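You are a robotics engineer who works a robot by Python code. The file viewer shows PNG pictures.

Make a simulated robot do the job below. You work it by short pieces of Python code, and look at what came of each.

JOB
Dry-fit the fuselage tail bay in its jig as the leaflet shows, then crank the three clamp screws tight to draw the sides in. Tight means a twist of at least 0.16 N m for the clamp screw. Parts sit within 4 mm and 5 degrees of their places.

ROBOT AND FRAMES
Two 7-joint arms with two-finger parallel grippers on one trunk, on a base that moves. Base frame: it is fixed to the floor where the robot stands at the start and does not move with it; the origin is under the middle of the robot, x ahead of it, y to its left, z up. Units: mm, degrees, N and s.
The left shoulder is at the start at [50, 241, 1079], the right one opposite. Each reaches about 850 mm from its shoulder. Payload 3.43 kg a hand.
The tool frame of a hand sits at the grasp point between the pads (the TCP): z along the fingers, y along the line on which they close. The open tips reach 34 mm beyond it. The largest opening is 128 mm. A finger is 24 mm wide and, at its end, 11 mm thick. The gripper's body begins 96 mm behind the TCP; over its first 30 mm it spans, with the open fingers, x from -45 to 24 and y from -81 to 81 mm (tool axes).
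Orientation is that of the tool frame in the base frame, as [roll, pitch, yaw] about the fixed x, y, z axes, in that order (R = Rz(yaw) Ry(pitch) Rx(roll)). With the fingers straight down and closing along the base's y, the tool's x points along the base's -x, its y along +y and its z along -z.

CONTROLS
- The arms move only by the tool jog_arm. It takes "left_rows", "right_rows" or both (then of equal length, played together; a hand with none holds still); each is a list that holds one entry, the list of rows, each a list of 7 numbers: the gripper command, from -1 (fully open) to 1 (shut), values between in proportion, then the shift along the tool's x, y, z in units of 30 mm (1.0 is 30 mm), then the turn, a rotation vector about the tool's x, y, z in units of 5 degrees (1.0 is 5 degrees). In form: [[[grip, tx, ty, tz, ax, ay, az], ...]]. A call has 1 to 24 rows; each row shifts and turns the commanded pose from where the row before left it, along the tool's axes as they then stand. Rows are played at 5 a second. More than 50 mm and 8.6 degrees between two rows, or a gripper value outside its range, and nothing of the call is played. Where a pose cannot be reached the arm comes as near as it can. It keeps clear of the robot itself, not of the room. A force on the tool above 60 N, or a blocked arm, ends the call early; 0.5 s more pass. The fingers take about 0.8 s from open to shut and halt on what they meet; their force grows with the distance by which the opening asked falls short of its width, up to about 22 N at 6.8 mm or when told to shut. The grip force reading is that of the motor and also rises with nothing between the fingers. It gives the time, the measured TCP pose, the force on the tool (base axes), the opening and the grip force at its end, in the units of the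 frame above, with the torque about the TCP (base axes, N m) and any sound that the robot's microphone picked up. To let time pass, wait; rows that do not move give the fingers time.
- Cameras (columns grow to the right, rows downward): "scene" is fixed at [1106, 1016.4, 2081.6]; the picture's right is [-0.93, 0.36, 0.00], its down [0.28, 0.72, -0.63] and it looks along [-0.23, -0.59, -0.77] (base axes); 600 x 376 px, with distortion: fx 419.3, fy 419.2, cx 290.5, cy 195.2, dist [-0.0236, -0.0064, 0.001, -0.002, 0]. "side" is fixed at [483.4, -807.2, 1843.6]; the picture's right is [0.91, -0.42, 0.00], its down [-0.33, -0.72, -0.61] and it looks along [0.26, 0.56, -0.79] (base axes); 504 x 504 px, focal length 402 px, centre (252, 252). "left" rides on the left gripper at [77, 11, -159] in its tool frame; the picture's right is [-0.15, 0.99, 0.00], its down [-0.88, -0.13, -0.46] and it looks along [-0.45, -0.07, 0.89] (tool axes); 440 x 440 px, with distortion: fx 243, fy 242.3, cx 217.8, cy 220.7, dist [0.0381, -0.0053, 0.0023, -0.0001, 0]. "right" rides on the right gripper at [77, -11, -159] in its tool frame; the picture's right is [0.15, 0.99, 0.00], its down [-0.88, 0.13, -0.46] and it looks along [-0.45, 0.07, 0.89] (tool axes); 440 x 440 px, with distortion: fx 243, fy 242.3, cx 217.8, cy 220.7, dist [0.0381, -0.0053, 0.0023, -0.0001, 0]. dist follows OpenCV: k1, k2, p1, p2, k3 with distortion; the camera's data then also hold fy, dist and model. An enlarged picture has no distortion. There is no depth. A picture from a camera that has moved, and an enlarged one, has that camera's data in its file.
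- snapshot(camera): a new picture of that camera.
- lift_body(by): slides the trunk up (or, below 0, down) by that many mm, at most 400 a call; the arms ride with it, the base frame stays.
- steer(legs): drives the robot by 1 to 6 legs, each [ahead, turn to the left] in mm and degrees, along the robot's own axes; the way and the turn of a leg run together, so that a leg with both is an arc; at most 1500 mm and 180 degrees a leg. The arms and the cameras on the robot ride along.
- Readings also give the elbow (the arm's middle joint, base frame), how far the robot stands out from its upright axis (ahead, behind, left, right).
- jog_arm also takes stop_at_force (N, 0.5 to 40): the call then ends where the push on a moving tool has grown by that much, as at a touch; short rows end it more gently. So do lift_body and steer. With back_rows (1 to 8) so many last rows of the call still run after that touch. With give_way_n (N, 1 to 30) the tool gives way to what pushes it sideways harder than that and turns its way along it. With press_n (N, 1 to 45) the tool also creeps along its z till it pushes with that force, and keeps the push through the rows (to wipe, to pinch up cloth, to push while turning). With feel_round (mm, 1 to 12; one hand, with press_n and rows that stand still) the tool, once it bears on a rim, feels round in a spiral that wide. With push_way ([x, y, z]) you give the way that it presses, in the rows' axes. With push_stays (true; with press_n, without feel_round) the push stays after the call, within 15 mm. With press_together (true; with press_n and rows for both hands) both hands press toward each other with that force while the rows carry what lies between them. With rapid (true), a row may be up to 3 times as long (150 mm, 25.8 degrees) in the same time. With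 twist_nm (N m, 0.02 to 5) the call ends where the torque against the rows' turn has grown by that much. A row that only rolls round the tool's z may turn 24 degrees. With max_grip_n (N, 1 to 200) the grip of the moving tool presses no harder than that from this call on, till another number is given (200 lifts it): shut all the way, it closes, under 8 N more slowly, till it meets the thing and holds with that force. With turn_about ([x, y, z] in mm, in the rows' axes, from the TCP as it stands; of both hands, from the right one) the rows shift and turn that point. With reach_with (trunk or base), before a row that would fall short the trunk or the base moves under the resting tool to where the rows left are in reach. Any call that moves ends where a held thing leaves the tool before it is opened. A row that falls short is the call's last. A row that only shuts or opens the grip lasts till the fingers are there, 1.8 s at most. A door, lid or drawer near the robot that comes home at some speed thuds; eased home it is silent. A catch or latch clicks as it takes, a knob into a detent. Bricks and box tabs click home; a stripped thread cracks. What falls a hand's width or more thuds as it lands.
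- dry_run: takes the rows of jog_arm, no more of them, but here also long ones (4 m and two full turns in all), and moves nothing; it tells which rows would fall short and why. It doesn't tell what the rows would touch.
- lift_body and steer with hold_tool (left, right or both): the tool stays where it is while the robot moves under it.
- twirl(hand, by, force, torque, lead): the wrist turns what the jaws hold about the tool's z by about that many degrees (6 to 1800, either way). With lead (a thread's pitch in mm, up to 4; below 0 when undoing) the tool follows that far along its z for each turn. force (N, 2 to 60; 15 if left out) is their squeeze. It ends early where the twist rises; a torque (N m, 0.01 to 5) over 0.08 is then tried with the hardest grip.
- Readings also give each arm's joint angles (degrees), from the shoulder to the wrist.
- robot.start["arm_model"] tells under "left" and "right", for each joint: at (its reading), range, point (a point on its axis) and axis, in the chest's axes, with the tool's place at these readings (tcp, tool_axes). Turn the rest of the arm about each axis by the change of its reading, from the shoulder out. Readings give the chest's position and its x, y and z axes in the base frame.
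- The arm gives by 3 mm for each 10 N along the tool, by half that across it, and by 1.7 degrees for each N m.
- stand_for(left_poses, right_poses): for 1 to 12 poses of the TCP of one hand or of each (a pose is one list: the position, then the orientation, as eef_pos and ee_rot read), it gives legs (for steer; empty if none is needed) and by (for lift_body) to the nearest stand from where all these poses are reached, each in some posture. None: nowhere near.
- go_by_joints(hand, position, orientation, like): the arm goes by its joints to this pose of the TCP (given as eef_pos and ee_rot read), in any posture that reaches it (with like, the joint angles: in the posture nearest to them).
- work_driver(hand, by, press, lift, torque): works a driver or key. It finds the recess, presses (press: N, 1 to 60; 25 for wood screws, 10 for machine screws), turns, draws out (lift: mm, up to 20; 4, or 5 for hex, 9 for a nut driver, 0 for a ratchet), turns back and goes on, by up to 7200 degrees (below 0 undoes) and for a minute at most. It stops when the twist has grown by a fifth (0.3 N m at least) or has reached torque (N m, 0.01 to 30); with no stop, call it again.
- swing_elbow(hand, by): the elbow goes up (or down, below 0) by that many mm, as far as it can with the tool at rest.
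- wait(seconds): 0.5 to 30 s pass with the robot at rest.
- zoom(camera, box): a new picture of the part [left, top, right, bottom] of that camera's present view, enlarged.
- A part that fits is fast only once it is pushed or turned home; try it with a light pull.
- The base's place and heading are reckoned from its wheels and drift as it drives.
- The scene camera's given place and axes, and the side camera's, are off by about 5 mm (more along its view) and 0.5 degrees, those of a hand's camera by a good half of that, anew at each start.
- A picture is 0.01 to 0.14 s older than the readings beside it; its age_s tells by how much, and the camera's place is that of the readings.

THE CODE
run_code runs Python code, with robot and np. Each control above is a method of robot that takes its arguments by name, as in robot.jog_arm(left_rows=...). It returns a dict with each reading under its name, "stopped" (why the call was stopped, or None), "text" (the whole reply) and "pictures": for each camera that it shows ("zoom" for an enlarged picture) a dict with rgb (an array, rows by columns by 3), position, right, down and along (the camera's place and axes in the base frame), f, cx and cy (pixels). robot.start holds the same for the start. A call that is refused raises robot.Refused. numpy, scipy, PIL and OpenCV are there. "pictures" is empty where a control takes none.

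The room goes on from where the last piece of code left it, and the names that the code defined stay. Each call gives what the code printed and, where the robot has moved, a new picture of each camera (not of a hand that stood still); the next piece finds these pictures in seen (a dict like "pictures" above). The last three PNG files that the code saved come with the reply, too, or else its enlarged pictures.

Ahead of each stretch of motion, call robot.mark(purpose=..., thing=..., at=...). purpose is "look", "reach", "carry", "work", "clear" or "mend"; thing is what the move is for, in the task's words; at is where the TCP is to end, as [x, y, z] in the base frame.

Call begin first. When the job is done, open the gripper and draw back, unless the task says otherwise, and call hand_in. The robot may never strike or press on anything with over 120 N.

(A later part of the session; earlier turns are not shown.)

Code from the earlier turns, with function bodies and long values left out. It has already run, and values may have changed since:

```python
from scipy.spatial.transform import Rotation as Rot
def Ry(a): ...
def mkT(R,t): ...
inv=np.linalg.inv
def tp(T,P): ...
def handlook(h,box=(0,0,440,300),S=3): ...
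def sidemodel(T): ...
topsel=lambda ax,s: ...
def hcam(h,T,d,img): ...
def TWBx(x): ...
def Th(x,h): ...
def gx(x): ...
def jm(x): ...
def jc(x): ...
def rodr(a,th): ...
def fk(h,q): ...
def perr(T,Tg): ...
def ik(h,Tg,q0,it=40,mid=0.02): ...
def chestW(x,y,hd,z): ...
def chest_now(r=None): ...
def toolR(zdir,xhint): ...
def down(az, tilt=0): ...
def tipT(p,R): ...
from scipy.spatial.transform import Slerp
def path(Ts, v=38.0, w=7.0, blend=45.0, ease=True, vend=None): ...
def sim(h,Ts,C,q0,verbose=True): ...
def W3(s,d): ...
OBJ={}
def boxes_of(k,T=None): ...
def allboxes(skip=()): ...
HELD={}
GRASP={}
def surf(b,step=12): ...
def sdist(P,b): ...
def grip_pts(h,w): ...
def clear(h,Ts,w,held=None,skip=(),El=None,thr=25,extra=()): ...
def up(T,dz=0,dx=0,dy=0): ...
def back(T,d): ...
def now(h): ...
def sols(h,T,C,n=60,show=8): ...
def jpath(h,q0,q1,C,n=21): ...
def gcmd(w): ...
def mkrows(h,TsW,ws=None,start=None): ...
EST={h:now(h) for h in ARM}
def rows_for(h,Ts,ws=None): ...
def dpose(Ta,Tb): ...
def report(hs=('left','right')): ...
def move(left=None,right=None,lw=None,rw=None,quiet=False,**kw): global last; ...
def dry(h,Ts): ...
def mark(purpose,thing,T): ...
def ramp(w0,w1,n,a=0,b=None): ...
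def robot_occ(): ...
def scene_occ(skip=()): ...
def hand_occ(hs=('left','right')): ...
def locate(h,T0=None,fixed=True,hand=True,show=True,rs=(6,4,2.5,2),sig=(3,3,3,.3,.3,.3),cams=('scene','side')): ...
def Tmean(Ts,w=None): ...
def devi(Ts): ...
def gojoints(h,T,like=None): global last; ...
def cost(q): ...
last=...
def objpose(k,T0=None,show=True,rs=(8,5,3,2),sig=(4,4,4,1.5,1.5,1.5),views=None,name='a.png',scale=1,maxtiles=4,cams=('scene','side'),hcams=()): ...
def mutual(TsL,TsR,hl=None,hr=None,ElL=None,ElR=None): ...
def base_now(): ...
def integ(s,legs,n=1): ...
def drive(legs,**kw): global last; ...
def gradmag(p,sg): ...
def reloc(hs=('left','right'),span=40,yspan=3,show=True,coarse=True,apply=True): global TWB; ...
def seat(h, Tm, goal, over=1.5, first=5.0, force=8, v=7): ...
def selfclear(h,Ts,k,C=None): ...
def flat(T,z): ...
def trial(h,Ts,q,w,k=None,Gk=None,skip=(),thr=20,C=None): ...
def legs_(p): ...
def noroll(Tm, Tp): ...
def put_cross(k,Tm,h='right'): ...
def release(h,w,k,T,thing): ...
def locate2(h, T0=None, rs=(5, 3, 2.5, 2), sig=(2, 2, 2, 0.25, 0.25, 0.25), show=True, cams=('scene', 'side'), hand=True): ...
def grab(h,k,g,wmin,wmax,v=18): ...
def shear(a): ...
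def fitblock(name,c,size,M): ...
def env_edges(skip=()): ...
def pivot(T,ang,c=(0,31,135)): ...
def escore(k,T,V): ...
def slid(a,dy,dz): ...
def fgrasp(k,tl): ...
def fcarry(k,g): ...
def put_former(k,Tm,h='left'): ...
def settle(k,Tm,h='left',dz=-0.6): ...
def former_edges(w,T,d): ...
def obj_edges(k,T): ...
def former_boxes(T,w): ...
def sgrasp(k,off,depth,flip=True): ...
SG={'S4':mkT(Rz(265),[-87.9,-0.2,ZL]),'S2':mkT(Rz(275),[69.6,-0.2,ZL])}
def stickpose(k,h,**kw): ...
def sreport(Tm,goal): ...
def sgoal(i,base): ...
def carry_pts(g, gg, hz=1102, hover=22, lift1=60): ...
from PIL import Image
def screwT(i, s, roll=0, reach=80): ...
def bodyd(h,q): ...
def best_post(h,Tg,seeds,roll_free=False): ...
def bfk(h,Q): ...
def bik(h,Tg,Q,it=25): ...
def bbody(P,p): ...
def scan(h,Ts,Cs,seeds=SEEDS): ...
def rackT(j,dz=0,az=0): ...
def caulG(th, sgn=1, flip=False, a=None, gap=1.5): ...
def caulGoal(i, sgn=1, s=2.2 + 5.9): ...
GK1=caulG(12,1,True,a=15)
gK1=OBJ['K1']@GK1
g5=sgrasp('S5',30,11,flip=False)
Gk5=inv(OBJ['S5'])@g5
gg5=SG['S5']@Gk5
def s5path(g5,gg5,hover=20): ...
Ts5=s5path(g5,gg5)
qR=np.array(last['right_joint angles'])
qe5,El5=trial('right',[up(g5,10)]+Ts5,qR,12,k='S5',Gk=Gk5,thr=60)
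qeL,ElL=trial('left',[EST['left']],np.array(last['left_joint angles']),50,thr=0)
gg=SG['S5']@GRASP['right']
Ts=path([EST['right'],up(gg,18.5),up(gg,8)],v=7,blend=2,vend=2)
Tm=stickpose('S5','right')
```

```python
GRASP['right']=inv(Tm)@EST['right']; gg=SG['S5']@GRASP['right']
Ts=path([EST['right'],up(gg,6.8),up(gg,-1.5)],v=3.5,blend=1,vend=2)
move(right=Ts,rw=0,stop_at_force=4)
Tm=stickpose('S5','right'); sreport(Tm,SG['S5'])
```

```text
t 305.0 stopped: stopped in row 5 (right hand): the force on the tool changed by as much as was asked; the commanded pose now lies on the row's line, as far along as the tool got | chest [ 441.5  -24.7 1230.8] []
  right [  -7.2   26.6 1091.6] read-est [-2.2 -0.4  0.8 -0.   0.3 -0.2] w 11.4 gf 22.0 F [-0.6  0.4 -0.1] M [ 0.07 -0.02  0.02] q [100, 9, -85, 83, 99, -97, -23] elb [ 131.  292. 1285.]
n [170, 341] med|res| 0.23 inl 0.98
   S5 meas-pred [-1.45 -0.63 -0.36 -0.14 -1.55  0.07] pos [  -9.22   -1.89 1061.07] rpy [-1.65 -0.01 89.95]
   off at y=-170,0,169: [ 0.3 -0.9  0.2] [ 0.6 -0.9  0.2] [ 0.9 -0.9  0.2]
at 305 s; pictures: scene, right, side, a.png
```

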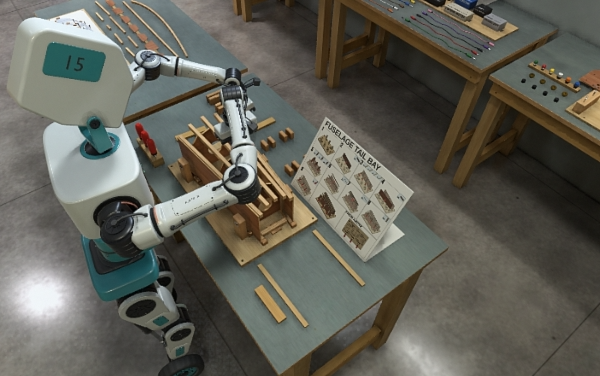

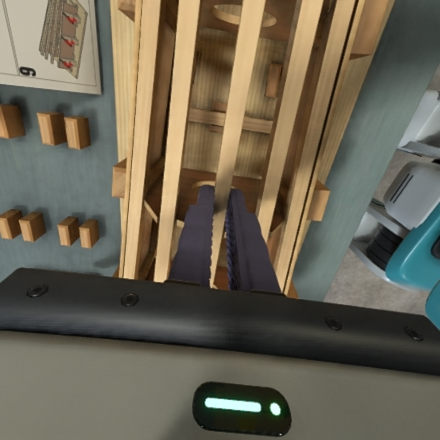

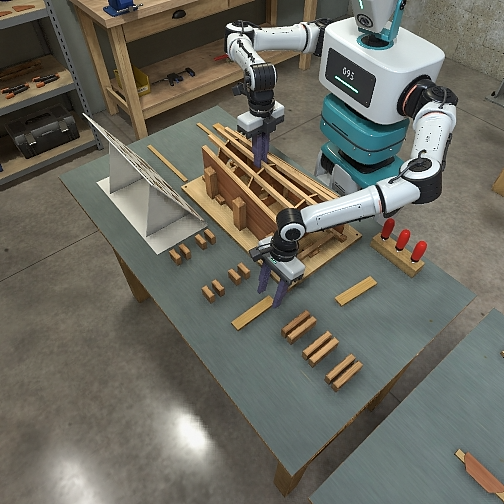

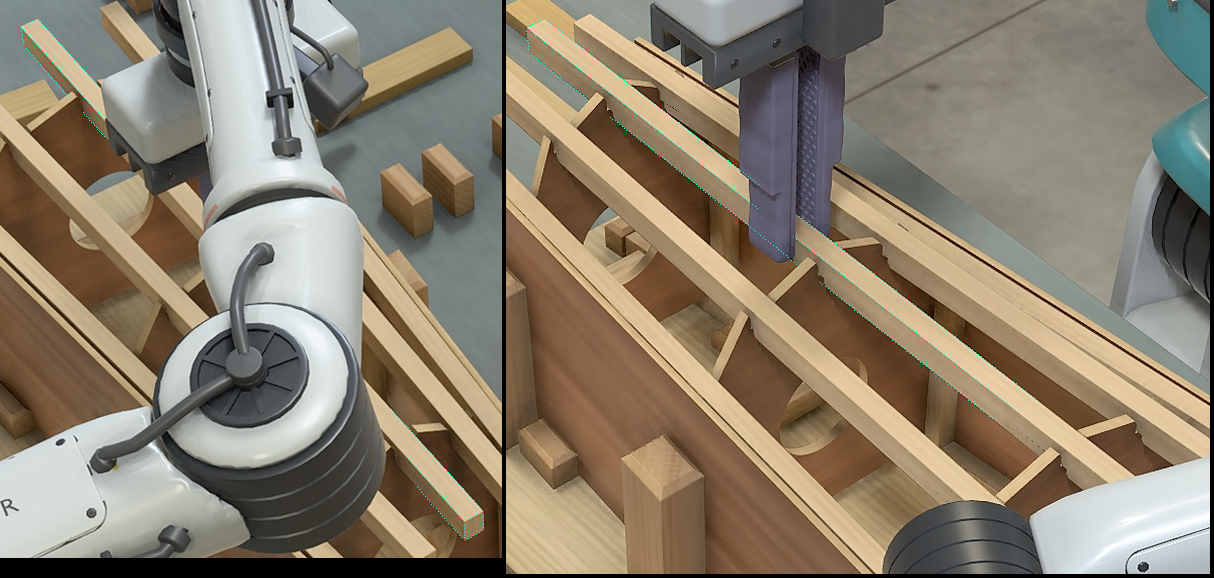

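```python
TS5=Tm.copy(); OBJ['S5']=TS5
from scipy.optimize import fsolve
P1=base_now(); P2=(788,65,161.5); C2=chestW(*P2,1233); C1=chestW(*P1,1233); print(P1, dpose(C1,chest_now()))
def slegs(P1,P2):
    def f(x):
        e=integ(P1,[[x[0],x[1]],[x[0],x[2]]],8)[-1]; return e-np.array(P2)
    x=fsolve(f,[-180,40,-50]); return [[x[0],x[1]],[x[0],x[2]]]
LEGS=slegs(P1,P2); print(LEGS)
def ride(T,Ca=C1,Cb=C2): return Cb@inv(Ca)@T
qR=np.array(last['right_joint angles']); qL=np.array(last['left_joint angles']); ER=EST['right']
def orient_via(Ra,Rb,f,long=False):
    rv=(Rot.from_matrix(Ra).inv()*Rot.from_matrix(Rb)).as_rotvec(); a=np.linalg.norm(rv)
    if long: rv=rv/a*(a-2*np.pi)
    return Ra@Rot.from_rotvec(rv*f).as_matrix()
for sgn in (1,-1):
  for flip in (False,True):
    th=20; Gc=caulG(th,sgn,flip,a=17); g3=OBJ['K3']@Gc
    print('--- sgn',sgn,'flip',flip)
    for lg in ((False,True) if (sgn==1)==flip else (False,)):
        A_=path([ER,up(ER,50),mkT(orient_via(ER[:3,:3],g3[:3,:3],0.5,lg),[110,300,1140]),up(g3,120),up(g3,25),g3,up(g3,230)],v=45,w=7.5)
        Q,Er,El=sim('right',A_,C1,qR)
        if max(Er)>2: continue
        a=ride(A_[-1]); b=up(caulGoal(2,sgn)@Gc,110)
        for lg2 in (False,True):
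            B_=path([a]+[mkT(orient_via(a[:3,:3],b[:3,:3],f,lg2),a[:3,3]*(1-f)+b[:3,3]*f) for f in (.25,.5,.75)]+[b,up(b,-110)],v=45,w=7.5)
            print('     long',lg2,end=' '); sim('right',B_,C2,Q[-1])
Image.new('RGB',(8,8)).save('a.png')
```

```text
(np.float64(443.5670022087877), np.float64(-26.039675524307228), np.float64(171.93419202785503)) [-2.06  1.29 -2.15  0.    0.    0.02]
[[np.float64(-185.71499715745094), np.float64(50.92062448774721)], [np.float64(-185.71499715745094), np.float64(-61.354816515602245)]]
--- sgn 1 flip False
right rows 23 maxerr 0.0 margin [66. 32. 54. 31. 53.  3. 70.] end q [  95.   86.  -74.   88.  111. -112.  -88.] elbow z min 1224
     long False right rows 22 maxerr 0.0 margin [74. 26. 48. 27. 53.  5. 74.] end q [ 78.   3. -99.  69.   7. -43. -91.] elbow z min 1163
     long True right rows 35 maxerr 106.3 margin [56. 32. 10. 44.  1.  2. 44.] end q [ 101.    9. -137.   86.  163.   38.  128.] elbow z min 1138
--- sgn 1 flip True
right rows 35 maxerr 0.0 margin [59. 32. 39. 39. 45.  4. 80.] end q [ 108.   86.  -88.   88.  112. -111.   92.] elbow z min 1227
     long False right rows 22 maxerr 0.0 margin [62. 25. 43. 27. 52.  6. 70.] end q [  80.    2. -104.   69.    7.  -43.   93.] elbow z min 1175
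     long True right rows 35 maxerr 115.4 margin [63.  0. 54. 39.  2.  4.  0.] end q [ 27. -23. -20.  75. 162.  34. 172.] elbow z min 947
right rows 35 maxerr 275.6 margin [30. 32. 14.  0. 56.  1.  1.] end q [ 140.   71. -133.  144.   77.  -94. -171.] elbow z min 1137
--- sgn -1 flip False
right rows 35 maxerr 0.0 margin [48. 32. 33. 10. 61.  1. 25.] end q [ 122.   68. -100.  128.   98. -114.  138.] elbow z min 1228
     long False right rows 19 maxerr 156.7 margin [49. 23. 47. 18. 61.  4.  2.] end q [ 75.   3. -96.  47. 100.  -2. 170.] elbow z min 1149
     long True right rows 38 maxerr 27.7 margin [44.  1.  1. 17. 63.  0. 34.] end q [ 101.  -10. -139.   69.   14.  -38.  -49.] elbow z min 1274
right rows 35 maxerr 171.2 margin [60. 32. 48.  0. 53.  0.  0.] end q [ 103.   49.  -99.  143.   86. -115. -172.] elbow z min 1269
--- sgn -1 flip True
right rows 21 maxerr 0.0 margin [ 47.  32.  39.  11.  58.   2. 130.] end q [ 123.   68. -101.  128.   98. -113.  -42.] elbow z min 1219
     long False right rows 19 maxerr 0.0 margin [48. 26. 46. 18. 64.  4. 90.] end q [ 73.   3. -93.  69.   5. -43.  82.] elbow z min 1142
     long True right rows 38 maxerr 83.9 margin [44.  2.  0. 17. 63.  0.  2.] end q [ 103.   -2. -147.   67.  -44.  -20. -170.] elbow z min 1285
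at 305 s; pictures: a.png
```

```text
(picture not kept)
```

```python
GK3=caulG(18,1,False,a=16); gK3=OBJ['K3']@GK3
RA=path([ER,up(ER,50),mkT(orient_via(ER[:3,:3],gK3[:3,:3],0.3),[100,330,1125]),up(gK3,120,0,-10),up(gK3,25)],v=45,w=7.5,blend=55)
qR1,_=trial('right',RA+[gK3],qR,50,thr=35,skip=('table',))
hov3=up(caulGoal(2)@GK3,110)
Rg=(inv(ride(np.eye(4)))@hov3)[:3,:3]
cR=mkT(orient_via(gK3[:3,:3],Rg,0.45),[150,470,1160])
RB=path([gK3,up(gK3,50),cR],v=45,w=7.5)
qR2,ElR=trial('right',RB,qR1,30,k='K3',Gk=GK3,thr=35)
def sweep(h,T,El,k,Gk,legs,thr=90):
    S=integ(P1,legs,10); Cs=[chestW(*s,1233) for s in S]
    clear(h,[ride(T,C1,C) for C in Cs],30,held=(k,inv(Gk)),El=[tp(C@inv(C1),El) for C in Cs],thr=thr)
    print('   tcp',[ride(T,C1,C)[:2,3].round(0).tolist() for C in Cs[::3]])
sweep('right',cR,ElR[-1],'K3',GK3,LEGS)
a=ride(cR); RC=path([a,up(hov3,50,25,10),hov3,up(hov3,-110)],v=45,w=7.5)
qR3,ElR3=trial('right',RC,qR2,30,k='K3',Gk=GK3,thr=30,C=C2)
print('LEFT')
qL1,_=trial('left',[EST['left'],gK1],qL,50,thr=0)
for st in (0,1):
  hov1=up(caulGoal(st)@GK1,110); Rg=(inv(ride(np.eye(4)))@hov1)[:3,:3]
  for lg in (False,True):
    print('station',st,'long',lg)
    cL=mkT(orient_via(gK1[:3,:3],Rg,0.25,lg),[-150,-330,1180])
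    LB=path([gK1,up(gK1,120,-10,-25),cL],v=45,w=7.5)
    qL2,ElL=trial('left',LB,qL1,30,k='K1',Gk=GK1,thr=30)
    a=ride(cL); b=up(hov1,60,25,0); Ra=ride(gK1)[:3,:3]
    LC=path([a]+[mkT(orient_via(Ra,b[:3,:3],0.25+0.75*f,lg),a[:3,3]*(1-f)+b[:3,3]*f) for f in (.33,.66)]+[b,hov1,up(hov1,-110)],v=45,w=7.5)
    Q,Er,El=sim('left',LC,C2,qL2); print(Q[::4].round(0))
Image.new('RGB',(8,8)).save('a.png')
```

```text
right rows 18 maxerr 0.0 margin [66. 32. 50. 32. 56. 12. 72.] end q [  77.   87.  -97.   91.  108.  -73. -100.] elbow z min 1224
   near: fing-batten103 9.4@17, fing-K3 10.4@17, fing-Fm 16.4@0, fing-S1 16.5@0, fing-S3 16.5@0, fing-Fn 34.3@4
right rows 11 maxerr 0.0 margin [71. 40. 52. 20. 56. 30. 51.] end q [  99.  107.  -69.  124.   99.  -85. -121.] elbow z min 1226
   near: held-table 19.0@0, fing-table 20.5@0, fing-batten103 22.8@0, held-batten103 32.5@0
   near: held-Fn 43.9@7, held-S1 45.8@7, held-A 46.8@7, held-S2 50.6@8, fing-S1 58.3@8, fing-Fn 58.6@8, held-fpost2 76.3@7, fing-S3 85.1@7, held-S3 87.2@7, fing-S2 87.5@6, fing-A 88.0@10
   tcp [[126.0, 440.0], [70.0, 340.0], [42.0, 228.0], [45.0, 112.0], [147.0, 319.0], [309.0, 483.0], [515.0, 587.0]]
right rows 20 maxerr 0.0 margin [72. 26. 53.  8. 66. 32. 53.] end q [ 73.   3. -94.  69.   1. -43. -94.] elbow z min 1141
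   near: held-A 0.1@19, held-jig 0.3@19, held-cledge2 1.5@19, fing-A 1.6@19, held-cblk21 2.4@18, held-cblk2-1 2.5@19, held-fpost2 6.0@16, held-S2 6.4@19, held-Fn 7.1@19, fing-S2 7.9@18, held-fo128 10.5@18, fing-fpost2 12.4@19
LEFT
left rows 2 maxerr 0.0 margin [ 78.  62.  36.  62.  76.  52. 137.] end q [  90.   39. -111.   64.  -88.   61.   35.] elbow z min 1225
   near: 
station 0 long False
left rows 10 maxerr 0.0 margin [ 47.  63.  37.  59.  69.  14. 138.] end q [ 123.   45. -110.   85.  -95.  101.    7.] elbow z min 1232
   near: held-table 19.1@0, fing-table 20.6@0
left rows 23 maxerr 61.4 margin [33. 67.  2. 12.  3. 14. 88.] end q [ 114.   52. -145.  116. -161.   77.  -57.] elbow z min 1284
[[ 123.   45. -111.   85.  -96.  101.    5.]
 [ 125.   45. -117.   98. -109.  101.   -9.]
 [ 128.   48. -125.  112. -124.   99.  -25.]
 [ 132.   57. -134.  125. -144.   93.  -44.]
 [ 137.   73. -140.  132. -161.   79.  -76.]
 [ 122.   59. -145.  121. -161.   74.  -66.]]
station 0 long True
left rows 11 maxerr 0.0 margin [ 56.  63.  37.  56.  76.  39. 108.] end q [114.  71. -94.  88. -73.  76.  64.] elbow z min 1232
   near: held-table 18.5@0, fing-table 20.0@0
left rows 25 maxerr 156.2 margin [17. 19.  6. 24. 53. 40. 14.] end q [ 131.  123. -141.  116.  -98.   11.  158.] elbow z min 1082
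[[ 113.   72.  -94.   89.  -73.   75.   67.]
 [ 109.   84.  -93.  101.  -74.   56.   90.]
 [ 105.   94.  -95.  114.  -90.   35.  126.]
 [ 102.   99.  -96.  118. -103.   25.  158.]
 [ 153.  111. -141.  115. -100.   30.  158.]
 [ 153.  111. -141.  110. -100.   30.  158.]
 [ 131.  123. -141.  116.  -98.   11.  158.]]
station 1 long False
left rows 10 maxerr 0.0 margin [ 47.  63.  37.  59.  69.  14. 138.] end q [ 123.   45. -110.   85.  -95.  101.    7.] elbow z min 1232
   near: held-table 19.1@0, fing-table 20.6@0
left rows 23 maxerr 7.2 margin [ 41.  47.   4.  24.   1.  14. 119.] end q [ 104.   24. -143.  105. -163.   86.  -41.] elbow z min 1285
[[ 123.   44. -111.   85.  -96.  101.    6.]
 [ 123.   37. -116.   93. -106.  101.   -7.]
 [ 124.   33. -123.  102. -117.   99.  -20.]
 [ 126.   30. -130.  111. -130.   95.  -33.]
 [ 129.   31. -137.  119. -145.   87.  -50.]
 [ 110.   27. -143.  110. -163.   85.  -44.]]
station 1 long True
left rows 11 maxerr 0.0 margin [ 56.  63.  37.  56.  76.  39. 108.] end q [114.  71. -94.  88. -73.  76.  64.] elbow z min 1232
   near: held-table 18.5@0, fing-table 20.0@0
left rows 25 maxerr 98.9 margin [57. 20. 51. 16.  3. 40.  4.] end q [   5.   -3.   11.  106. -161.   28.  162.] elbow z min 926
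[[ 113.   72.  -94.   89.  -73.   74.   67.]
 [ 109.   80.  -94.  102.  -78.   53.   97.]
 [ 104.   83.  -96.  117. -108.   36.  149.]
 [  26.   41.   -4.  126. -151.   70.  167.]
 [  25.   14.    8.  127. -161.   74.  166.]
 [  17.   -3.   15.  121. -161.   54.  166.]
 [   5.   -3.   11.  106. -161.   28.  162.]]
at 305 s; pictures: a.png
```

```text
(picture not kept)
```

```python
cR=mkT(orient_via(gK3[:3,:3],(inv(ride(np.eye(4)))@hov3)[:3,:3],0.45),[105,450,1185])
RB=path([gK3,up(gK3,50),cR],v=45,w=7.5)
qR2,ElR=trial('right',RB,qR1,30,k='K3',Gk=GK3,thr=35)
sweep('right',cR,ElR[-1],'K3',GK3,LEGS)
a=ride(cR); RC=path([a,mkT(orient_via(a[:3,:3],hov3[:3,:3],0.6),[270,400,1170]),up(hov3,40,35,10),hov3,up(hov3,-110)],v=45,w=7.5)
qR3,ElR3=trial('right',RC,qR2,30,k='K3',Gk=GK3,thr=30,C=C2)
print('LEFT')
cL=mkT(Ry(25)@gK1[:3,:3],[-215,-310,1175])
LB=path([gK1,up(gK1,90,-10,-15),cL],v=45,w=7.5)
qL2,ElL=trial('left',LB,qL1,30,k='K1',Gk=GK1,thr=40)
sweep('left',cL,ElL[-1],'K1',GK1,LEGS,thr=120)
def jpath(h,qa,qb,C,n=25):
    Q=np.linspace(qa,qb,n); R,p,P,W=bfk(h,Q); Ts=[C@mkT(r,x) for r,x in zip(R,p)]
    El=np.array([tp(C,x[[1,3,5]]) for x in P]); L=np.array([T[:3,3] for T in Ts]); d=L[-1]-L[0]; d/=np.linalg.norm(d)
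    dev=np.linalg.norm((L-L[0])-np.outer((L-L[0])@d,d),axis=1).max()
    print('   dev %.0f sink %.0f body %.0f'%(dev,min(L[0,2],L[-1,2])-L[:,2].min(),bbody(P,p).min())); return Ts,El
for st in (0,1):
    hov1=up(caulGoal(st)@GK1,110); pre=up(hov1,40,45,4)
    S=sols('left',pre,C2,n=40,show=0)
    for q in S:
        if q[5]<0:
            print(st,q.round(0)); Ts,El=jpath('left',qL2,q,C2); clear('left',Ts,30,held=('K1',inv(GK1)),El=El,thr=60)
            Q,Er,El=sim('left',path([pre,hov1,up(hov1,-110)]),C2,q); print('     body',[round(bodyd('left',x)) for x in Q[[0,-1]]])
Image.new('RGB',(8,8)).save('a.png')
```

```text
right rows 11 maxerr 0.0 margin [70. 51. 52. 25. 56. 26. 58.] end q [ 100.   95.  -68.  119.   97.  -89. -114.] elbow z min 1226
   near: held-table 19.0@0, fing-table 20.5@0, fing-batten103 22.8@0, held-batten103 32.5@0
   near: held-Fn 49.3@6, held-S1 50.0@6, held-A 51.9@6, held-S2 54.3@6, held-Fm 70.6@9, fing-Fn 77.8@7, fing-S1 82.7@6
   tcp [[83.0, 416.0], [34.0, 305.0], [17.0, 185.0], [32.0, 65.0], [120.0, 278.0], [270.0, 452.0], [468.0, 570.0]]
right rows 19 maxerr 0.0 margin [70. 26. 54. 19. 69. 28. 59.] end q [ 73.   3. -93.  69.   1. -43. -94.] elbow z min 1139
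   near: held-A 0.1@18, held-jig 0.3@18, held-cledge2 1.5@18, fing-A 1.6@18, held-cblk21 2.4@17, held-cblk2-1 2.5@18, held-fpost2 6.0@15, held-S2 6.4@18, held-Fn 7.1@18, fing-S2 7.9@17, held-fo128 10.5@17, fing-fpost2 12.4@18
LEFT
left rows 8 maxerr 0.0 margin [ 54.  63.  37.  53.  64.  44. 130.] end q [ 116.   59. -103.   91. -100.   71.   42.] elbow z min 1232
   near: held-table 18.8@0, fing-table 20.3@0, body-B 30.7@0, body-S4 35.1@0
   near: held-S1 86.2@19, fing-S1 86.9@19, held-Fw 87.5@18, fing-Fw 89.3@18, held-S2 108.8@19, held-A 109.1@19, fing-S2 111.5@17, fing-A 111.8@19, fing-Fm 112.5@19, held-Fm 116.8@19
   tcp [[-169.0, -369.0], [-1.0, -519.0], [200.0, -619.0], [420.0, -663.0], [258.0, -535.0], [145.0, -363.0], [92.0, -164.0]]
0 [ 117.   83. -125.  138.    7.  -76.   96.]
   dev 208 sink 0 body 141
   near: held-A 34.8@23, held-S2 38.4@23, held-Fw 47.8@23, held-fpost0 53.3@24, held-S1 56.0@22
left rows 7 maxerr 0.0 margin [ 56.  65.  20.   9. 148.  40.  52.] end q [  89.   70. -126.  118.  -16.  -73.  120.] elbow z min 1219
     body [133, 126]
0 [ 41.  82. -45. 138.   5. -78.  85.]
   dev 225 sink 0 body 141
   near: held-A 33.7@23, held-S2 37.3@23, held-Fw 46.6@23, held-fpost0 53.3@24, held-S1 54.3@22
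left rows 7 maxerr 0.0 margin [ 94.  66.  92.   9. 143.  39.  73.] end q [ 28.  70. -55. 118. -21. -66.  99.] elbow z min 1131
     body [132, 126]
0 [  9.  46.   1. 138.  -0. -79.  46.]
   dev 347 sink 0 body 126
   near: held-A 43.6@23, held-S2 45.9@23, held-Fw 52.6@24, held-fpost0 53.3@24
left rows 7 maxerr 0.0 margin [ 63.  59. 143.   9. 143.  38. 116.] end q [ -3.  36.  -4. 118. -21. -52.  56.] elbow z min 980
     body [103, 89]
0 [ 13.  18.  11. 138.  -4. -78.  17.]
   dev 450 sink 0 body 72
   near: held-A 45.0@24, held-S2 50.9@24, held-Fw 52.6@24, held-fpost0 53.3@24
left rows 7 maxerr 0.0 margin [ 65.  35. 136.   9. 150.  40. 148.] end q [ -1.  12.  11. 118. -14. -44.  24.] elbow z min 930
     body [61, 50]
0 [ 22. -10.  24. 138.  -8. -75. -14.]
   dev 559 sink 0 body -11
   near: held-A 45.0@24, held-S2 50.9@24, held-Fw 52.6@24, held-fpost0 53.3@24
left rows 7 maxerr 0.0 margin [ 71.  14. 122.   9. 157.  43. 159.] end q [  5.  -8.  25. 118.  -2. -41.  -8.] elbow z min 928
     body [-9, -8]
0 [-24. 117.   8. 138.   8. -74. 119.]
   dev 112 sink 20 body 141
   near: held-A 32.1@23, held-S2 36.6@23, held-Fw 44.7@23, held-S1 50.9@21, held-fpost0 53.3@24, held-Fm 60.0@4
left rows 7 maxerr 0.0 margin [  1.  19. 127.   9. 155.  37.  29.] end q [-65. 128.  17. 118.  -9. -78. 143.] elbow z min 1293
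     body [122, 110]
0 [-48.  99.  39. 138.   7. -76.  99.]
   dev 147 sink 14 body 141
   near: held-A 32.5@23, held-S2 36.4@23, held-Fw 45.2@23, held-S1 53.3@21, held-fpost0 53.3@24
left rows 7 maxerr 0.0 margin [  0.  19. 110.   9. 155.  37.  30.] end q [-66. 128.  18. 118.  -9. -78. 142.] elbow z min 1268
     body [132, 111]
1 [ 109.   41. -118.  124.   20.  -96.  112.]
   dev 192 sink 0 body 112
   near: held-A 34.0@23, held-S2 39.0@23, held-Fm 48.2@23, held-fpost1 53.1@24, held-S1 55.4@22
left rows 7 maxerr 0.0 margin [ 62.  61.  26.  22. 146.  20.  51.] end q [  87.   38. -121.  105.    1.  -88.  121.] elbow z min 1210
     body [93, 88]
1 [  55.   39.  -56.  124.   -9. -100.   69.]
   dev 235 sink 0 body 108
   near: held-A 43.1@23, held-S2 45.6@23, held-Fm 52.7@24, held-fpost1 53.1@24
left rows 7 maxerr 0.0 margin [108.  62.  84.  22. 141.  17.  87.] end q [ 42.  39. -63. 105. -23. -81.  85.] elbow z min 1051
     body [90, 89]
1 [ 23. -10. -11. 124. -39. -74.  16.]
   dev 339 sink 0 body -19
   near: held-A 45.2@24, held-S2 51.2@24, held-Fm 52.7@24, held-fpost1 53.1@24
left rows 7 maxerr 0.0 margin [ 78.  15. 137.  22. 120.  42. 134.] end q [ 12.  -3.  -9. 105. -44. -51.  38.] elbow z min 934
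     body [-14, 4]
1 [-57. 147.  46. 124.  28. -91. 125.]
   dev 187 sink 11 body 97
   near: held-Fm 44.4@23, held-A 45.1@24, held-S2 46.2@23, held-S1 48.8@23, held-fpost1 53.1@24
left rows 7 maxerr 53.8 margin [  4.   0. 102.  22. 138.  26.  33.] end q [-62. 147.  28. 115.  14. -69. 139.] elbow z min 1342
     body [81, 83]
at 305 s; pictures: a.png
```

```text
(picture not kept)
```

```python
hov1=up(caulGoal(1)@GK1,110); pre1=up(hov1,30,35,3)
qpre,e=ik('left',inv(C2)@pre1,[109,41,-118,124,20,-96,112]); print(qpre.round(0),e)
for ang,pos in ((45,[-250,-300,1160]),(55,[-270,-290,1160]),(55,[-230,-260,1170]),(62,[-270,-250,1160]),(50,[-260,-230,1160])):
    cL=mkT(Ry(ang)@gK1[:3,:3],pos); print(ang,pos)
    LB=path([gK1,up(gK1,100,-20,-10),cL],v=45,w=7.5)
    qL2,ElL=trial('left',LB,qL1,30,k='K1',Gk=GK1,thr=45,skip=('table',))
    sweep('left',cL,ElL[-1],'K1',GK1,LEGS,thr=100)
    Ts,El=jpath('left',qL2,qpre,C2); clear('left',Ts,30,held=('K1',inv(GK1)),El=El,thr=60)
Image.new('RGB',(8,8)).save('a.png')
```

```text
[ 108.   41. -118.  122.   18.  -95.  112.] 0.002507698816897436
45 [-250, -300, 1160]
left rows 10 maxerr 0.0 margin [ 60.  62.  37.  43.  36.  45. 111.] end q [ 110.   63. -105.  101. -128.   54.   61.] elbow z min 1232
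   near: body-B 31.7@0, body-S4 36.3@0, body-rpost0 41.1@0
   near: held-Fw 64.2@18, fing-Fw 67.1@18, held-S1 69.2@19, fing-S1 72.6@18, fing-Fm 83.3@19, held-Fm 87.3@19
   tcp [[-204.0, -362.0], [-37.0, -522.0], [166.0, -631.0], [390.0, -683.0], [224.0, -545.0], [109.0, -362.0], [58.0, -151.0]]
   dev 186 sink 0 body 113
   near: held-A 21.0@23, held-S2 26.1@23, held-Fm 35.7@23, held-fpost1 43.0@24, held-S1 44.5@22
55 [-270, -290, 1160]
left rows 12 maxerr 0.0 margin [63. 62. 37. 42. 18. 45. 98.] end q [ 104.   62. -104.  102. -146.   50.   74.] elbow z min 1231
   near: body-B 31.3@0, body-S4 35.9@0, body-rpost0 40.4@0
   near: held-Fw 68.9@18, fing-Fw 70.9@18, held-S1 74.4@19, fing-Fm 77.3@19, fing-S1 77.7@19, held-Fm 79.4@19, held-S3 94.3@19, fing-S3 95.8@19
   tcp [[-225.0, -354.0], [-60.0, -519.0], [144.0, -635.0], [370.0, -693.0], [201.0, -548.0], [87.0, -357.0], [39.0, -140.0]]
   dev 194 sink 10 body 113
   near: held-A 21.2@23, held-S2 26.0@23, held-Fm 36.9@23, held-fpost1 43.0@24, held-S1 44.0@22, fing-S1 46.9@2, fing-Fm 48.6@2
55 [-230, -260, 1170]
left rows 12 maxerr 0.0 margin [61. 62. 37. 32. 17. 45. 94.] end q [ 107.   63. -105.  112. -147.   58.   78.] elbow z min 1231
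   near: body-B 31.3@0, body-S4 35.9@0, body-rpost0 40.4@0
   near: held-S1 83.9@18, held-Fw 84.5@17, fing-S1 87.2@18, fing-Fw 87.5@17, held-Fm 89.9@19, fing-Fm 91.8@19
   tcp [[-188.0, -321.0], [-33.0, -477.0], [159.0, -587.0], [372.0, -643.0], [219.0, -501.0], [118.0, -318.0], [81.0, -113.0]]
   dev 204 sink 16 body 113
   near: held-A 23.1@23, held-S2 28.2@23, held-Fm 40.0@23, held-fpost1 43.0@24, held-S1 49.6@22
62 [-270, -250, 1160]
left rows 13 maxerr 0.0 margin [64. 62. 37. 39.  2. 45. 85.] end q [ 100.   58. -104.  105. -162.   54.   87.] elbow z min 1231
   near: body-B 31.3@0, body-S4 35.9@0, body-rpost0 40.4@0
   near: held-Fw 70.6@17, held-Fm 70.7@19, fing-Fm 74.3@19, fing-Fw 74.7@17, held-S1 77.0@19, fing-S1 80.4@19, held-S3 98.4@19
   tcp [[-229.0, -314.0], [-74.0, -482.0], [120.0, -602.0], [339.0, -667.0], [180.0, -514.0], [77.0, -318.0], [42.0, -100.0]]
   dev 216 sink 36 body 113
   near: held-A 22.1@23, held-S2 26.9@23, fing-S1 38.0@2, held-Fm 40.0@23, held-S1 41.1@2, held-fpost1 43.0@24, fing-Fm 48.2@2, fing-A 49.4@3, fing-S2 51.3@3
50 [-260, -230, 1160]
left rows 11 maxerr 0.0 margin [62. 62. 37. 42. 25. 45. 96.] end q [ 108.   54. -106.  102. -139.   57.   76.] elbow z min 1231
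   near: body-B 31.5@0, body-S4 36.0@0, body-rpost0 40.7@0
   near: held-Fw 65.4@17, held-Fm 67.6@19, fing-Fw 68.8@17, held-S1 71.1@19, fing-Fm 71.6@19, fing-S1 74.6@18
   tcp [[-221.0, -293.0], [-71.0, -459.0], [117.0, -580.0], [330.0, -647.0], [178.0, -492.0], [82.0, -296.0], [53.0, -81.0]]
   dev 239 sink 18 body 113
   near: held-A 22.2@23, held-S2 27.2@23, held-Fm 39.3@23, held-fpost1 43.0@24, held-S1 47.5@22, fing-S1 54.8@1, fing-Fm 56.9@1
at 305 s; pictures: a.png
```

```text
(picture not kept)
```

```python
for qc in ([116,58,-105,92,-80,50,50],[114,56,-107,95,-70,38,58],[116,58,-105,100,-75,55,52],[118,64,-105,100,-70,45,55],[116,60,-105,96,-60,55,60]):
    cL=C1@fk('left',np.array(qc,float))[0]; print(qc,cL[:3,3].round(0),cL[:3,2].round(2))
    LB=path([gK1,up(gK1,140,-20,-10),cL],v=45,w=7.5)
    qL2,ElL=trial('left',LB,qL1,30,k='K1',Gk=GK1,thr=45,skip=('table',))
    sweep('left',cL,ElL[-1],'K1',GK1,LEGS,thr=100)
    Ts,El=jpath('left',qL2,qpre,C2); clear('left',Ts,30,held=('K1',inv(GK1)),El=El,thr=60)
Image.new('RGB',(8,8)).save('a.png')
```

```text
[116, 58, -105, 92, -80, 50, 50] [-213. -200. 1187.] [-0.58  0.44 -0.68]
left rows 11 maxerr 0.0 margin [ 63.  63.  37.  52.  76.  40. 121.] end q [107.  59. -93.  92. -85.  55.  51.] elbow z min 1231
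   near: body-B 30.1@0, body-S4 34.7@0, body-rpost0 39.2@0
   near: fing-S1 96.6@17
   tcp [[-176.0, -259.0], [-37.0, -415.0], [138.0, -528.0], [336.0, -591.0], [201.0, -441.0], [121.0, -256.0], [103.0, -54.0]]
   dev 214 sink 0 body 113
   near: held-A 21.0@23, held-S2 26.7@23, held-Fm 33.9@23, held-S1 40.9@21, held-fpost1 43.0@24
[114, 56, -107, 95, -70, 38, 58] [-195. -130. 1182.] [-0.52  0.63 -0.58]
left rows 12 maxerr 0.0 margin [ 67.  63.  37.  49.  76.  40. 111.] end q [102.  57. -90.  95. -78.  45.  61.] elbow z min 1232
   near: body-B 30.5@0, body-S4 35.0@0, body-rpost0 39.8@0
   near: fing-S3 98.1@2, fing-S1 98.7@16, held-S1 99.1@16, held-S3 99.6@2
   tcp [[-164.0, -188.0], [-45.0, -343.0], [112.0, -461.0], [293.0, -533.0], [179.0, -372.0], [121.0, -183.0], [126.0, 14.0]]
   dev 80 sink 0 body 113
   near: held-A 22.2@23, held-S2 27.4@22, held-Fm 34.2@23, held-S1 42.8@21, held-fpost1 43.0@24
[116, 58, -105, 100, -75, 55, 52] [-147. -158. 1157.] [-0.42  0.49 -0.77]
left rows 10 maxerr 0.0 margin [ 63.  63.  37.  44.  76.  40. 119.] end q [107.  59. -93. 100. -80.  60.  53.] elbow z min 1231
   near: body-B 30.2@0, body-S4 34.7@0, body-rpost0 39.3@0
   near: held-S3 60.6@1, fing-S3 61.4@1, held-Fw 81.7@0, held-S1 82.7@16, fing-B 83.7@0, fing-S4 83.7@0, held-Fm 83.9@18, fing-Fw 85.0@0, held-S4 87.4@0, held-B 87.6@0
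   tcp [[-115.0, -211.0], [9.0, -352.0], [166.0, -456.0], [345.0, -514.0], [234.0, -370.0], [174.0, -199.0], [171.0, -17.0]]
   dev 138 sink 0 body 113
   near: held-A 23.2@23, held-S2 29.2@23, held-Fm 35.9@23, held-fpost1 43.0@24, held-S1 47.2@21
[118, 64, -105, 100, -70, 45, 55] [-167. -173. 1207.] [-0.53  0.61 -0.6 ]
left rows 12 maxerr 0.0 margin [ 64.  63.  37.  44.  76.  40. 115.] end q [106.  65. -89. 100. -76.  50.  57.] elbow z min 1232
   near: body-B 30.3@0, body-S4 34.9@0, body-rpost0 39.6@0
   near: 
   tcp [[-133.0, -229.0], [-4.0, -374.0], [159.0, -480.0], [344.0, -539.0], [226.0, -394.0], [159.0, -219.0], [150.0, -31.0]]
   dev 98 sink 0 body 113
   near: held-A 22.7@23, held-S2 28.6@23, held-Fm 34.5@23, held-fpost1 43.0@24, held-S1 44.5@21
[116, 60, -105, 96, -60, 55, 60] [-137. -157. 1172.] [-0.32  0.62 -0.72]
left rows 12 maxerr 0.0 margin [ 65.  63.  37.  48.  76.  39. 109.] end q [105.  61. -90.  96. -67.  60.  63.] elbow z min 1231
   near: body-B 30.1@0, body-S4 34.7@0, body-rpost0 39.3@0
   near: held-S1 67.4@17, held-Fw 68.1@16, fing-S3 70.5@1, held-Fm 73.5@18, held-S3 76.4@1, fing-Fw 82.7@0, held-S2 96.4@19, held-A 96.8@19, fing-S4 99.6@0
   tcp [[-105.0, -210.0], [18.0, -348.0], [174.0, -449.0], [350.0, -506.0], [242.0, -364.0], [183.0, -195.0], [181.0, -17.0]]
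   dev 141 sink 0 body 113
   near: held-A 22.8@22, held-S2 26.7@22, held-Fm 35.0@23, held-fpost1 43.0@24, held-S1 46.3@21
at 305 s; pictures: a.png
```

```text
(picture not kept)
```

```python
release('right',26,'S5',TS5,'centre stringer')
mark('reach','caul',gK3)
ER=EST['right']
RA=path([ER,up(ER,50),mkT(orient_via(ER[:3,:3],gK3[:3,:3],0.3),[100,330,1125]),up(gK3,120,0,-10),up(gK3,25)],v=45,w=7.5,blend=55)
move(right=RA,rw=ramp(26,48,len(RA),4,10))
EST['right']=locate2('right',show=False); print(dpose(gK3,EST['right']))
T5=objpose('S5',maxtiles=6,rs=(5,3,2),sig=(3,3,3,1,1,1)); sreport(T5,SG['S5']); OBJ['S5']=noroll(T5,SG['S5'])
```

```text
t 310.1 stopped: None | chest [ 441.2  -24.5 1232.6] []
  right [152.7 496.9 924.2] read-est [-3.4 -1.1  0.7  0.   0.1 -0.1] w 48.2 gf 0.0 F [ 0.8  0.6 -0.3] M [0.02 0.05 0.  ] q [71, 88, -86, 93, 107, -77, -98] elb [ 440.  530. 1227.]
   right true-est [-3.99 -0.85  0.18  0.03 -0.19  0.08] n [475] 137 inl 0.92 | read-true [ 0.59 -0.3   0.54]
[-3.99 -0.85 25.18  0.03 -0.19  0.08]
n [483, 374] med|res| 0.21 inl 0.99
   S5 meas-pred [-0.11  0.87  0.05 -0.02 -0.46  0.02] pos [  -9.33   -1.02 1061.13] rpy [-0.56  0.02 89.96]
   off at y=-170,0,169: [ 0.2 -0.1  0.3] [ 0.5 -0.1  0.2] [ 0.7 -0.1  0.2]
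at 310 s; pictures: scene, right, side, a.png
```

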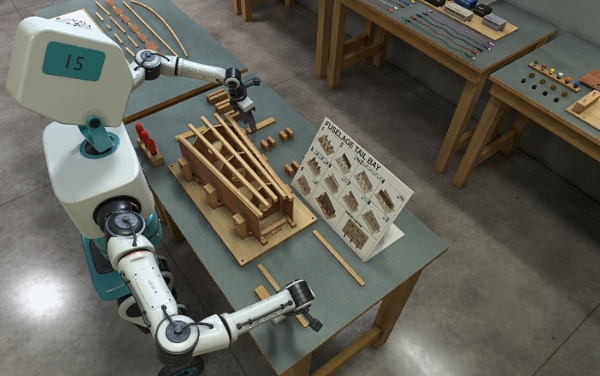

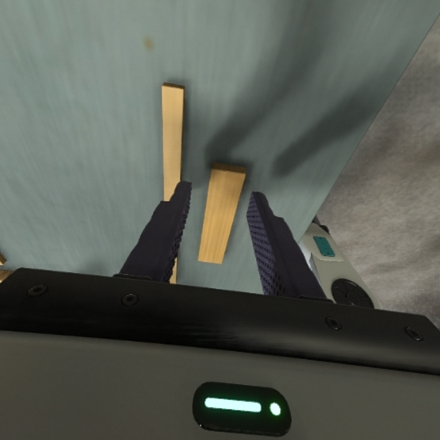

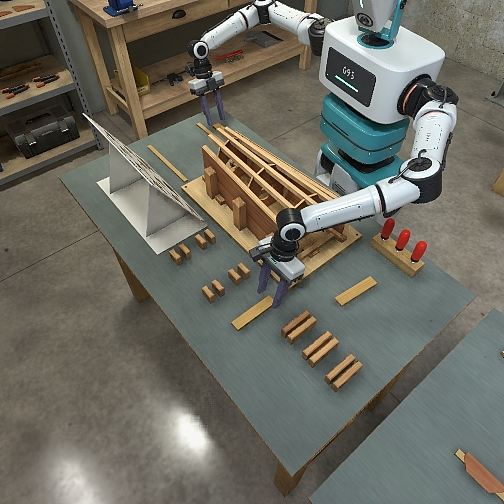

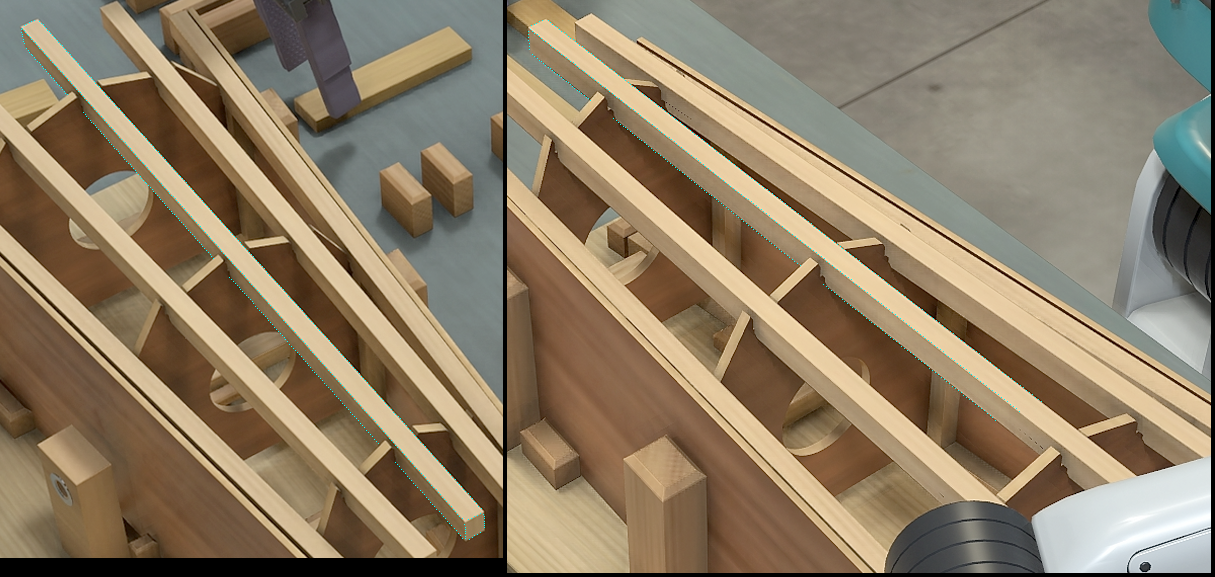

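```python
EST['left']=locate2('left',show=False); print(dpose(gK1,EST['left']))
gK1=up(OBJ['K1']@GK1,0.7); gK3=up(OBJ['K3']@GK3,0.3)
mark('reach','cauls',gK3)
L_=path([EST['left'],gK1],v=14); R_=path([EST['right'],up(gK3,0,-0.8,0)],v=14)
move(left=L_,right=R_)
move(left=[L_[-1]],right=[R_[-1]],lw=0,rw=0)
for h,kk in (('left','K1'),('right','K3')):
    if 26<last[h+'_width']<32: HELD[h]=kk; GRASP[h]=inv(OBJ[kk])@EST[h]
print(HELD)
```

```text
left true-est [-0.08 -0.09  0.08  0.01  0.01 -0.01] n [319, 405] 122 inl 0.99 | read-true [-0.03 -0.25 -0.26]
[-0.6  -0.44 25.19  0.28 -0.03 -0.26]
t 312.0 stopped: None | chest [ 441.3  -24.5 1232.6] []
  left [-214.6 -267.5  900.4] read-est [ 2.3 -0.5  2.   0.1 -0.  -0.4] w 49.7 gf 0.1 F [-1.1  0.2  0.8] M [-0.01  0.01 -0.01] q [90, 40, -112, 66, -88, 61, 35] elb [  83. -402. 1225.]
  right [156.  496.9 900.3] read-est [ 0.7 -1.1  1.5 -0.3  0.5  0.1] w 48.2 gf 0.1 F [-0.3 -0.   0.5] M [0.01 0.03 0.  ] q [68, 88, -88, 92, 108, -73, -100] elb [ 437.  531. 1221.]
t 313.4 stopped: None | chest [ 441.1  -24.6 1232.6] []
  left [-214.7 -267.8  900.4] read-est [ 2.2 -0.8  2.   0.1  0.1 -0.1] w 29.2 gf 21.7 F [-0.2  0.2  0.1] M [-0.02 -0.03 -0.03] q [90, 40, -112, 66, -88, 61, 35] elb [  83. -402. 1225.]
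  right [156.  497.  900.3] read-est [ 0.7 -1.   1.5 -0.3  0.5 -0. ] w 29.0 gf 22.8 F [ 0.5  0.4 -0.2] M [-0.   -0.02  0.03] q [68, 88, -88, 92, 108, -73, -100] elb [ 437.  531. 1221.]
{'left': 'K1', 'right': 'K3'}
at 313 s; pictures: scene, right, left, side, 948_zoom.png, 949_zoom.png, 950_zoom.png
```

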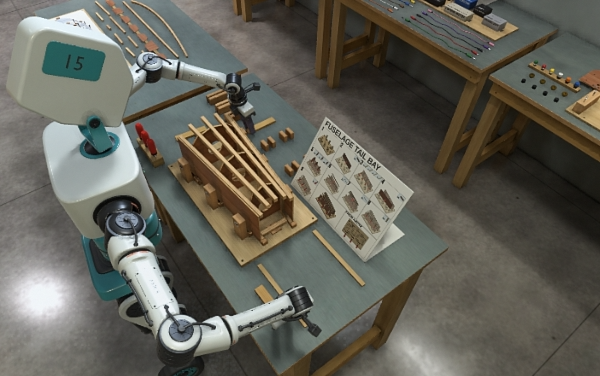

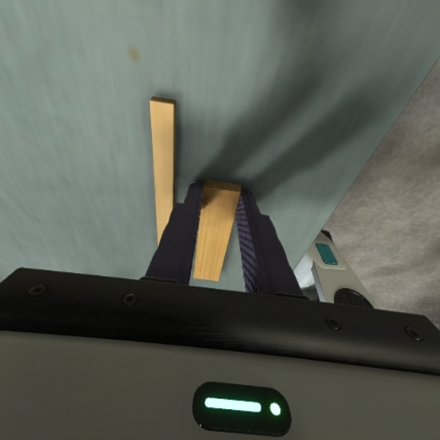

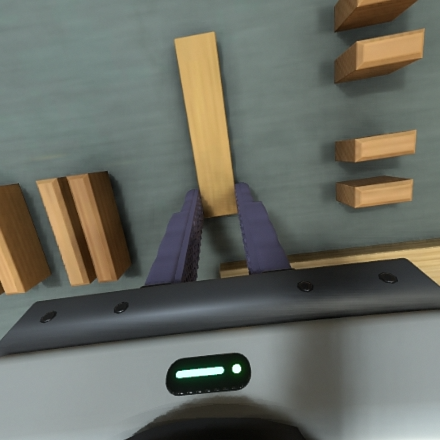

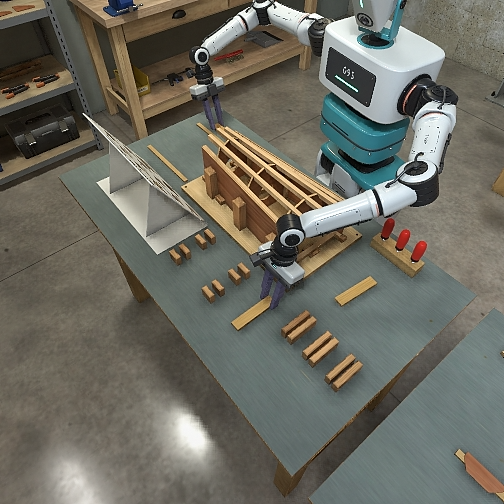

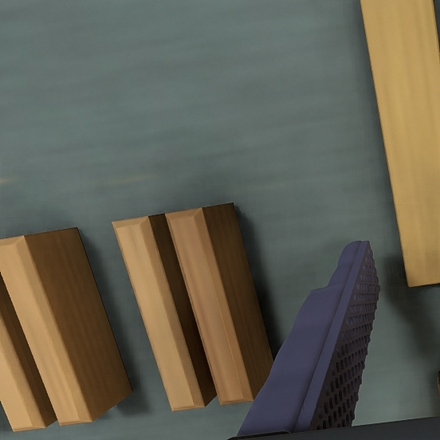

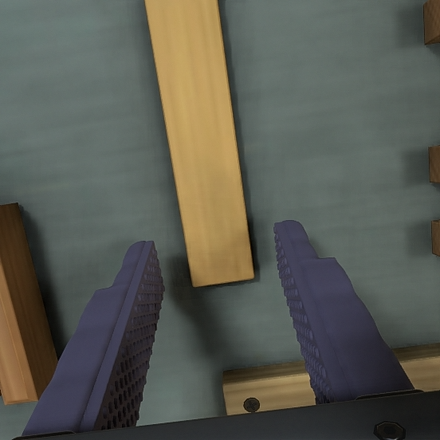

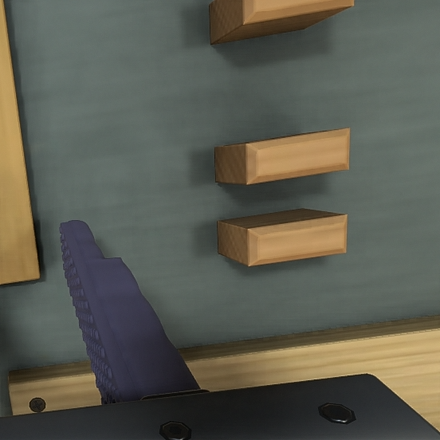

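```python
for h in ('left','right'):
    EST[h]=locate2(h,show=False); GRASP[h]=inv(OBJ[HELD[h]])@EST[h]
qL=np.array(last['left_joint angles']); qR=np.array(last['right_joint angles'])
cL=C1@fk('left',np.array([116,60,-106,98,-70,42,56.]))[0]
LB=path([EST['left'],up(EST['left'],140,-20,-10),cL],v=42,w=7)
RB=path([EST['right'],up(EST['right'],50),cR],v=42,w=7)
qL2,ElL=trial('left',LB,qL,30,k='K1',Gk=GRASP['left'],thr=45,skip=('table',))
qR2,ElR=trial('right',RB,qR,30,k='K3',Gk=GRASP['right'],thr=35,skip=('table',))
mutual(LB,RB,'K1','K3',ElL,ElR); mutual([ride(cL)],RC,'K1','K3',[tp(C2@inv(C1),ElL[-1])],ElR3)
if dry('left',LB) and dry('right',RB):
    mark('carry','cauls',cR)
    move(left=LB,right=RB,lw=0,rw=0)
    for h in ('left','right'):
        EST[h]=locate2(h,show=False); kk=HELD[h]
        Tm=objpose(kk,EST[h]@inv(GRASP[h]),maxtiles=2,rs=(7,4,2.5,2),sig=(3,3,3,3,3,3),name=h+'.png')
```

```text
left true-est [ 1.   -0.09  2.49  0.1   0.07 -0.02] n [314, 390] 6 inl 0.97 | read-true [ 1.21 -0.74 -0.47]
   right true-est [-0.8   0.87  0.62 -0.06  0.13  0.06] n [461] 54 inl 0.98 | read-true [ 1.52 -1.85  0.9 ]
left rows 13 maxerr 0.0 margin [ 65.  63.  36.  46.  77.  40. 114.] end q [104.  61. -90.  98. -77.  48.  58.] elbow z min 1234
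   near: body-B 29.5@0, body-S4 33.9@0, body-rpost0 39.2@0
right rows 12 maxerr 0.0 margin [78. 51. 61. 25. 57. 27. 58.] end q [  92.   95.  -60.  119.   97.  -88. -114.] elbow z min 1224
   near: fing-batten103 21.0@0, held-batten103 32.0@0
   hands apart (354, 0)
   hands apart (52, 15)
dry: every row is in reach
dry: every row is in reach
t 316.4 stopped: None | chest [ 441.4  -24.5 1231. ] []
  left [-176.6 -149.8 1191.7] read-est [ 0.9  0.3 -0.6 -0.2 -0.3 -0.3] w 29.2 gf 22.2 F [-0.4  0.5 -0.4] M [ 0.01 -0.02 -0.01] q [107, 61, -93, 98, -75, 48, 58] elb [ 161. -492. 1280.]
  right [ 109.   449.3 1183. ] read-est [ 4.  -0.7 -2.  -0.3  0.5 -0.4] w 29.1 gf 22.0 F [-0.2  0.1 -0.6] M [ 0.03 -0.03  0.02] q [91, 96, -59, 120, 98, -88, -113] elb [ 485.  526. 1242.]
   left true-est [-1.74  1.33 -1.53 -0.23 -0.26 -0.01] n [356, 452] 272 inl 0.87 | read-true [ 2.65 -1.03  0.93]
n [150, 156] med|res| 0.25 inl 0.85
   K1 meas-pred [ 0.02 -1.41  0.83  0.26 -0.   -0.17] pos [-247.4  -140.97 1181.7 ] rpy [47.41 12.29 13.86]
   right true-est [ 1.59 -1.36 -1.13  0.15  0.17 -0.23] n [201, 354] 867 inl 0.88 | read-true [ 2.42  0.65 -0.82]
n [49, 60] med|res| 0.50 inl 0.77
   K3 meas-pred [-0.37  0.53 -3.03  1.55  1.25  0.29] pos [ 109.52  413.04 1120.23] rpy [ 29.21 -38.06 118.38]
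at 316 s; pictures: scene, right, left, side, left.png, right.png
```

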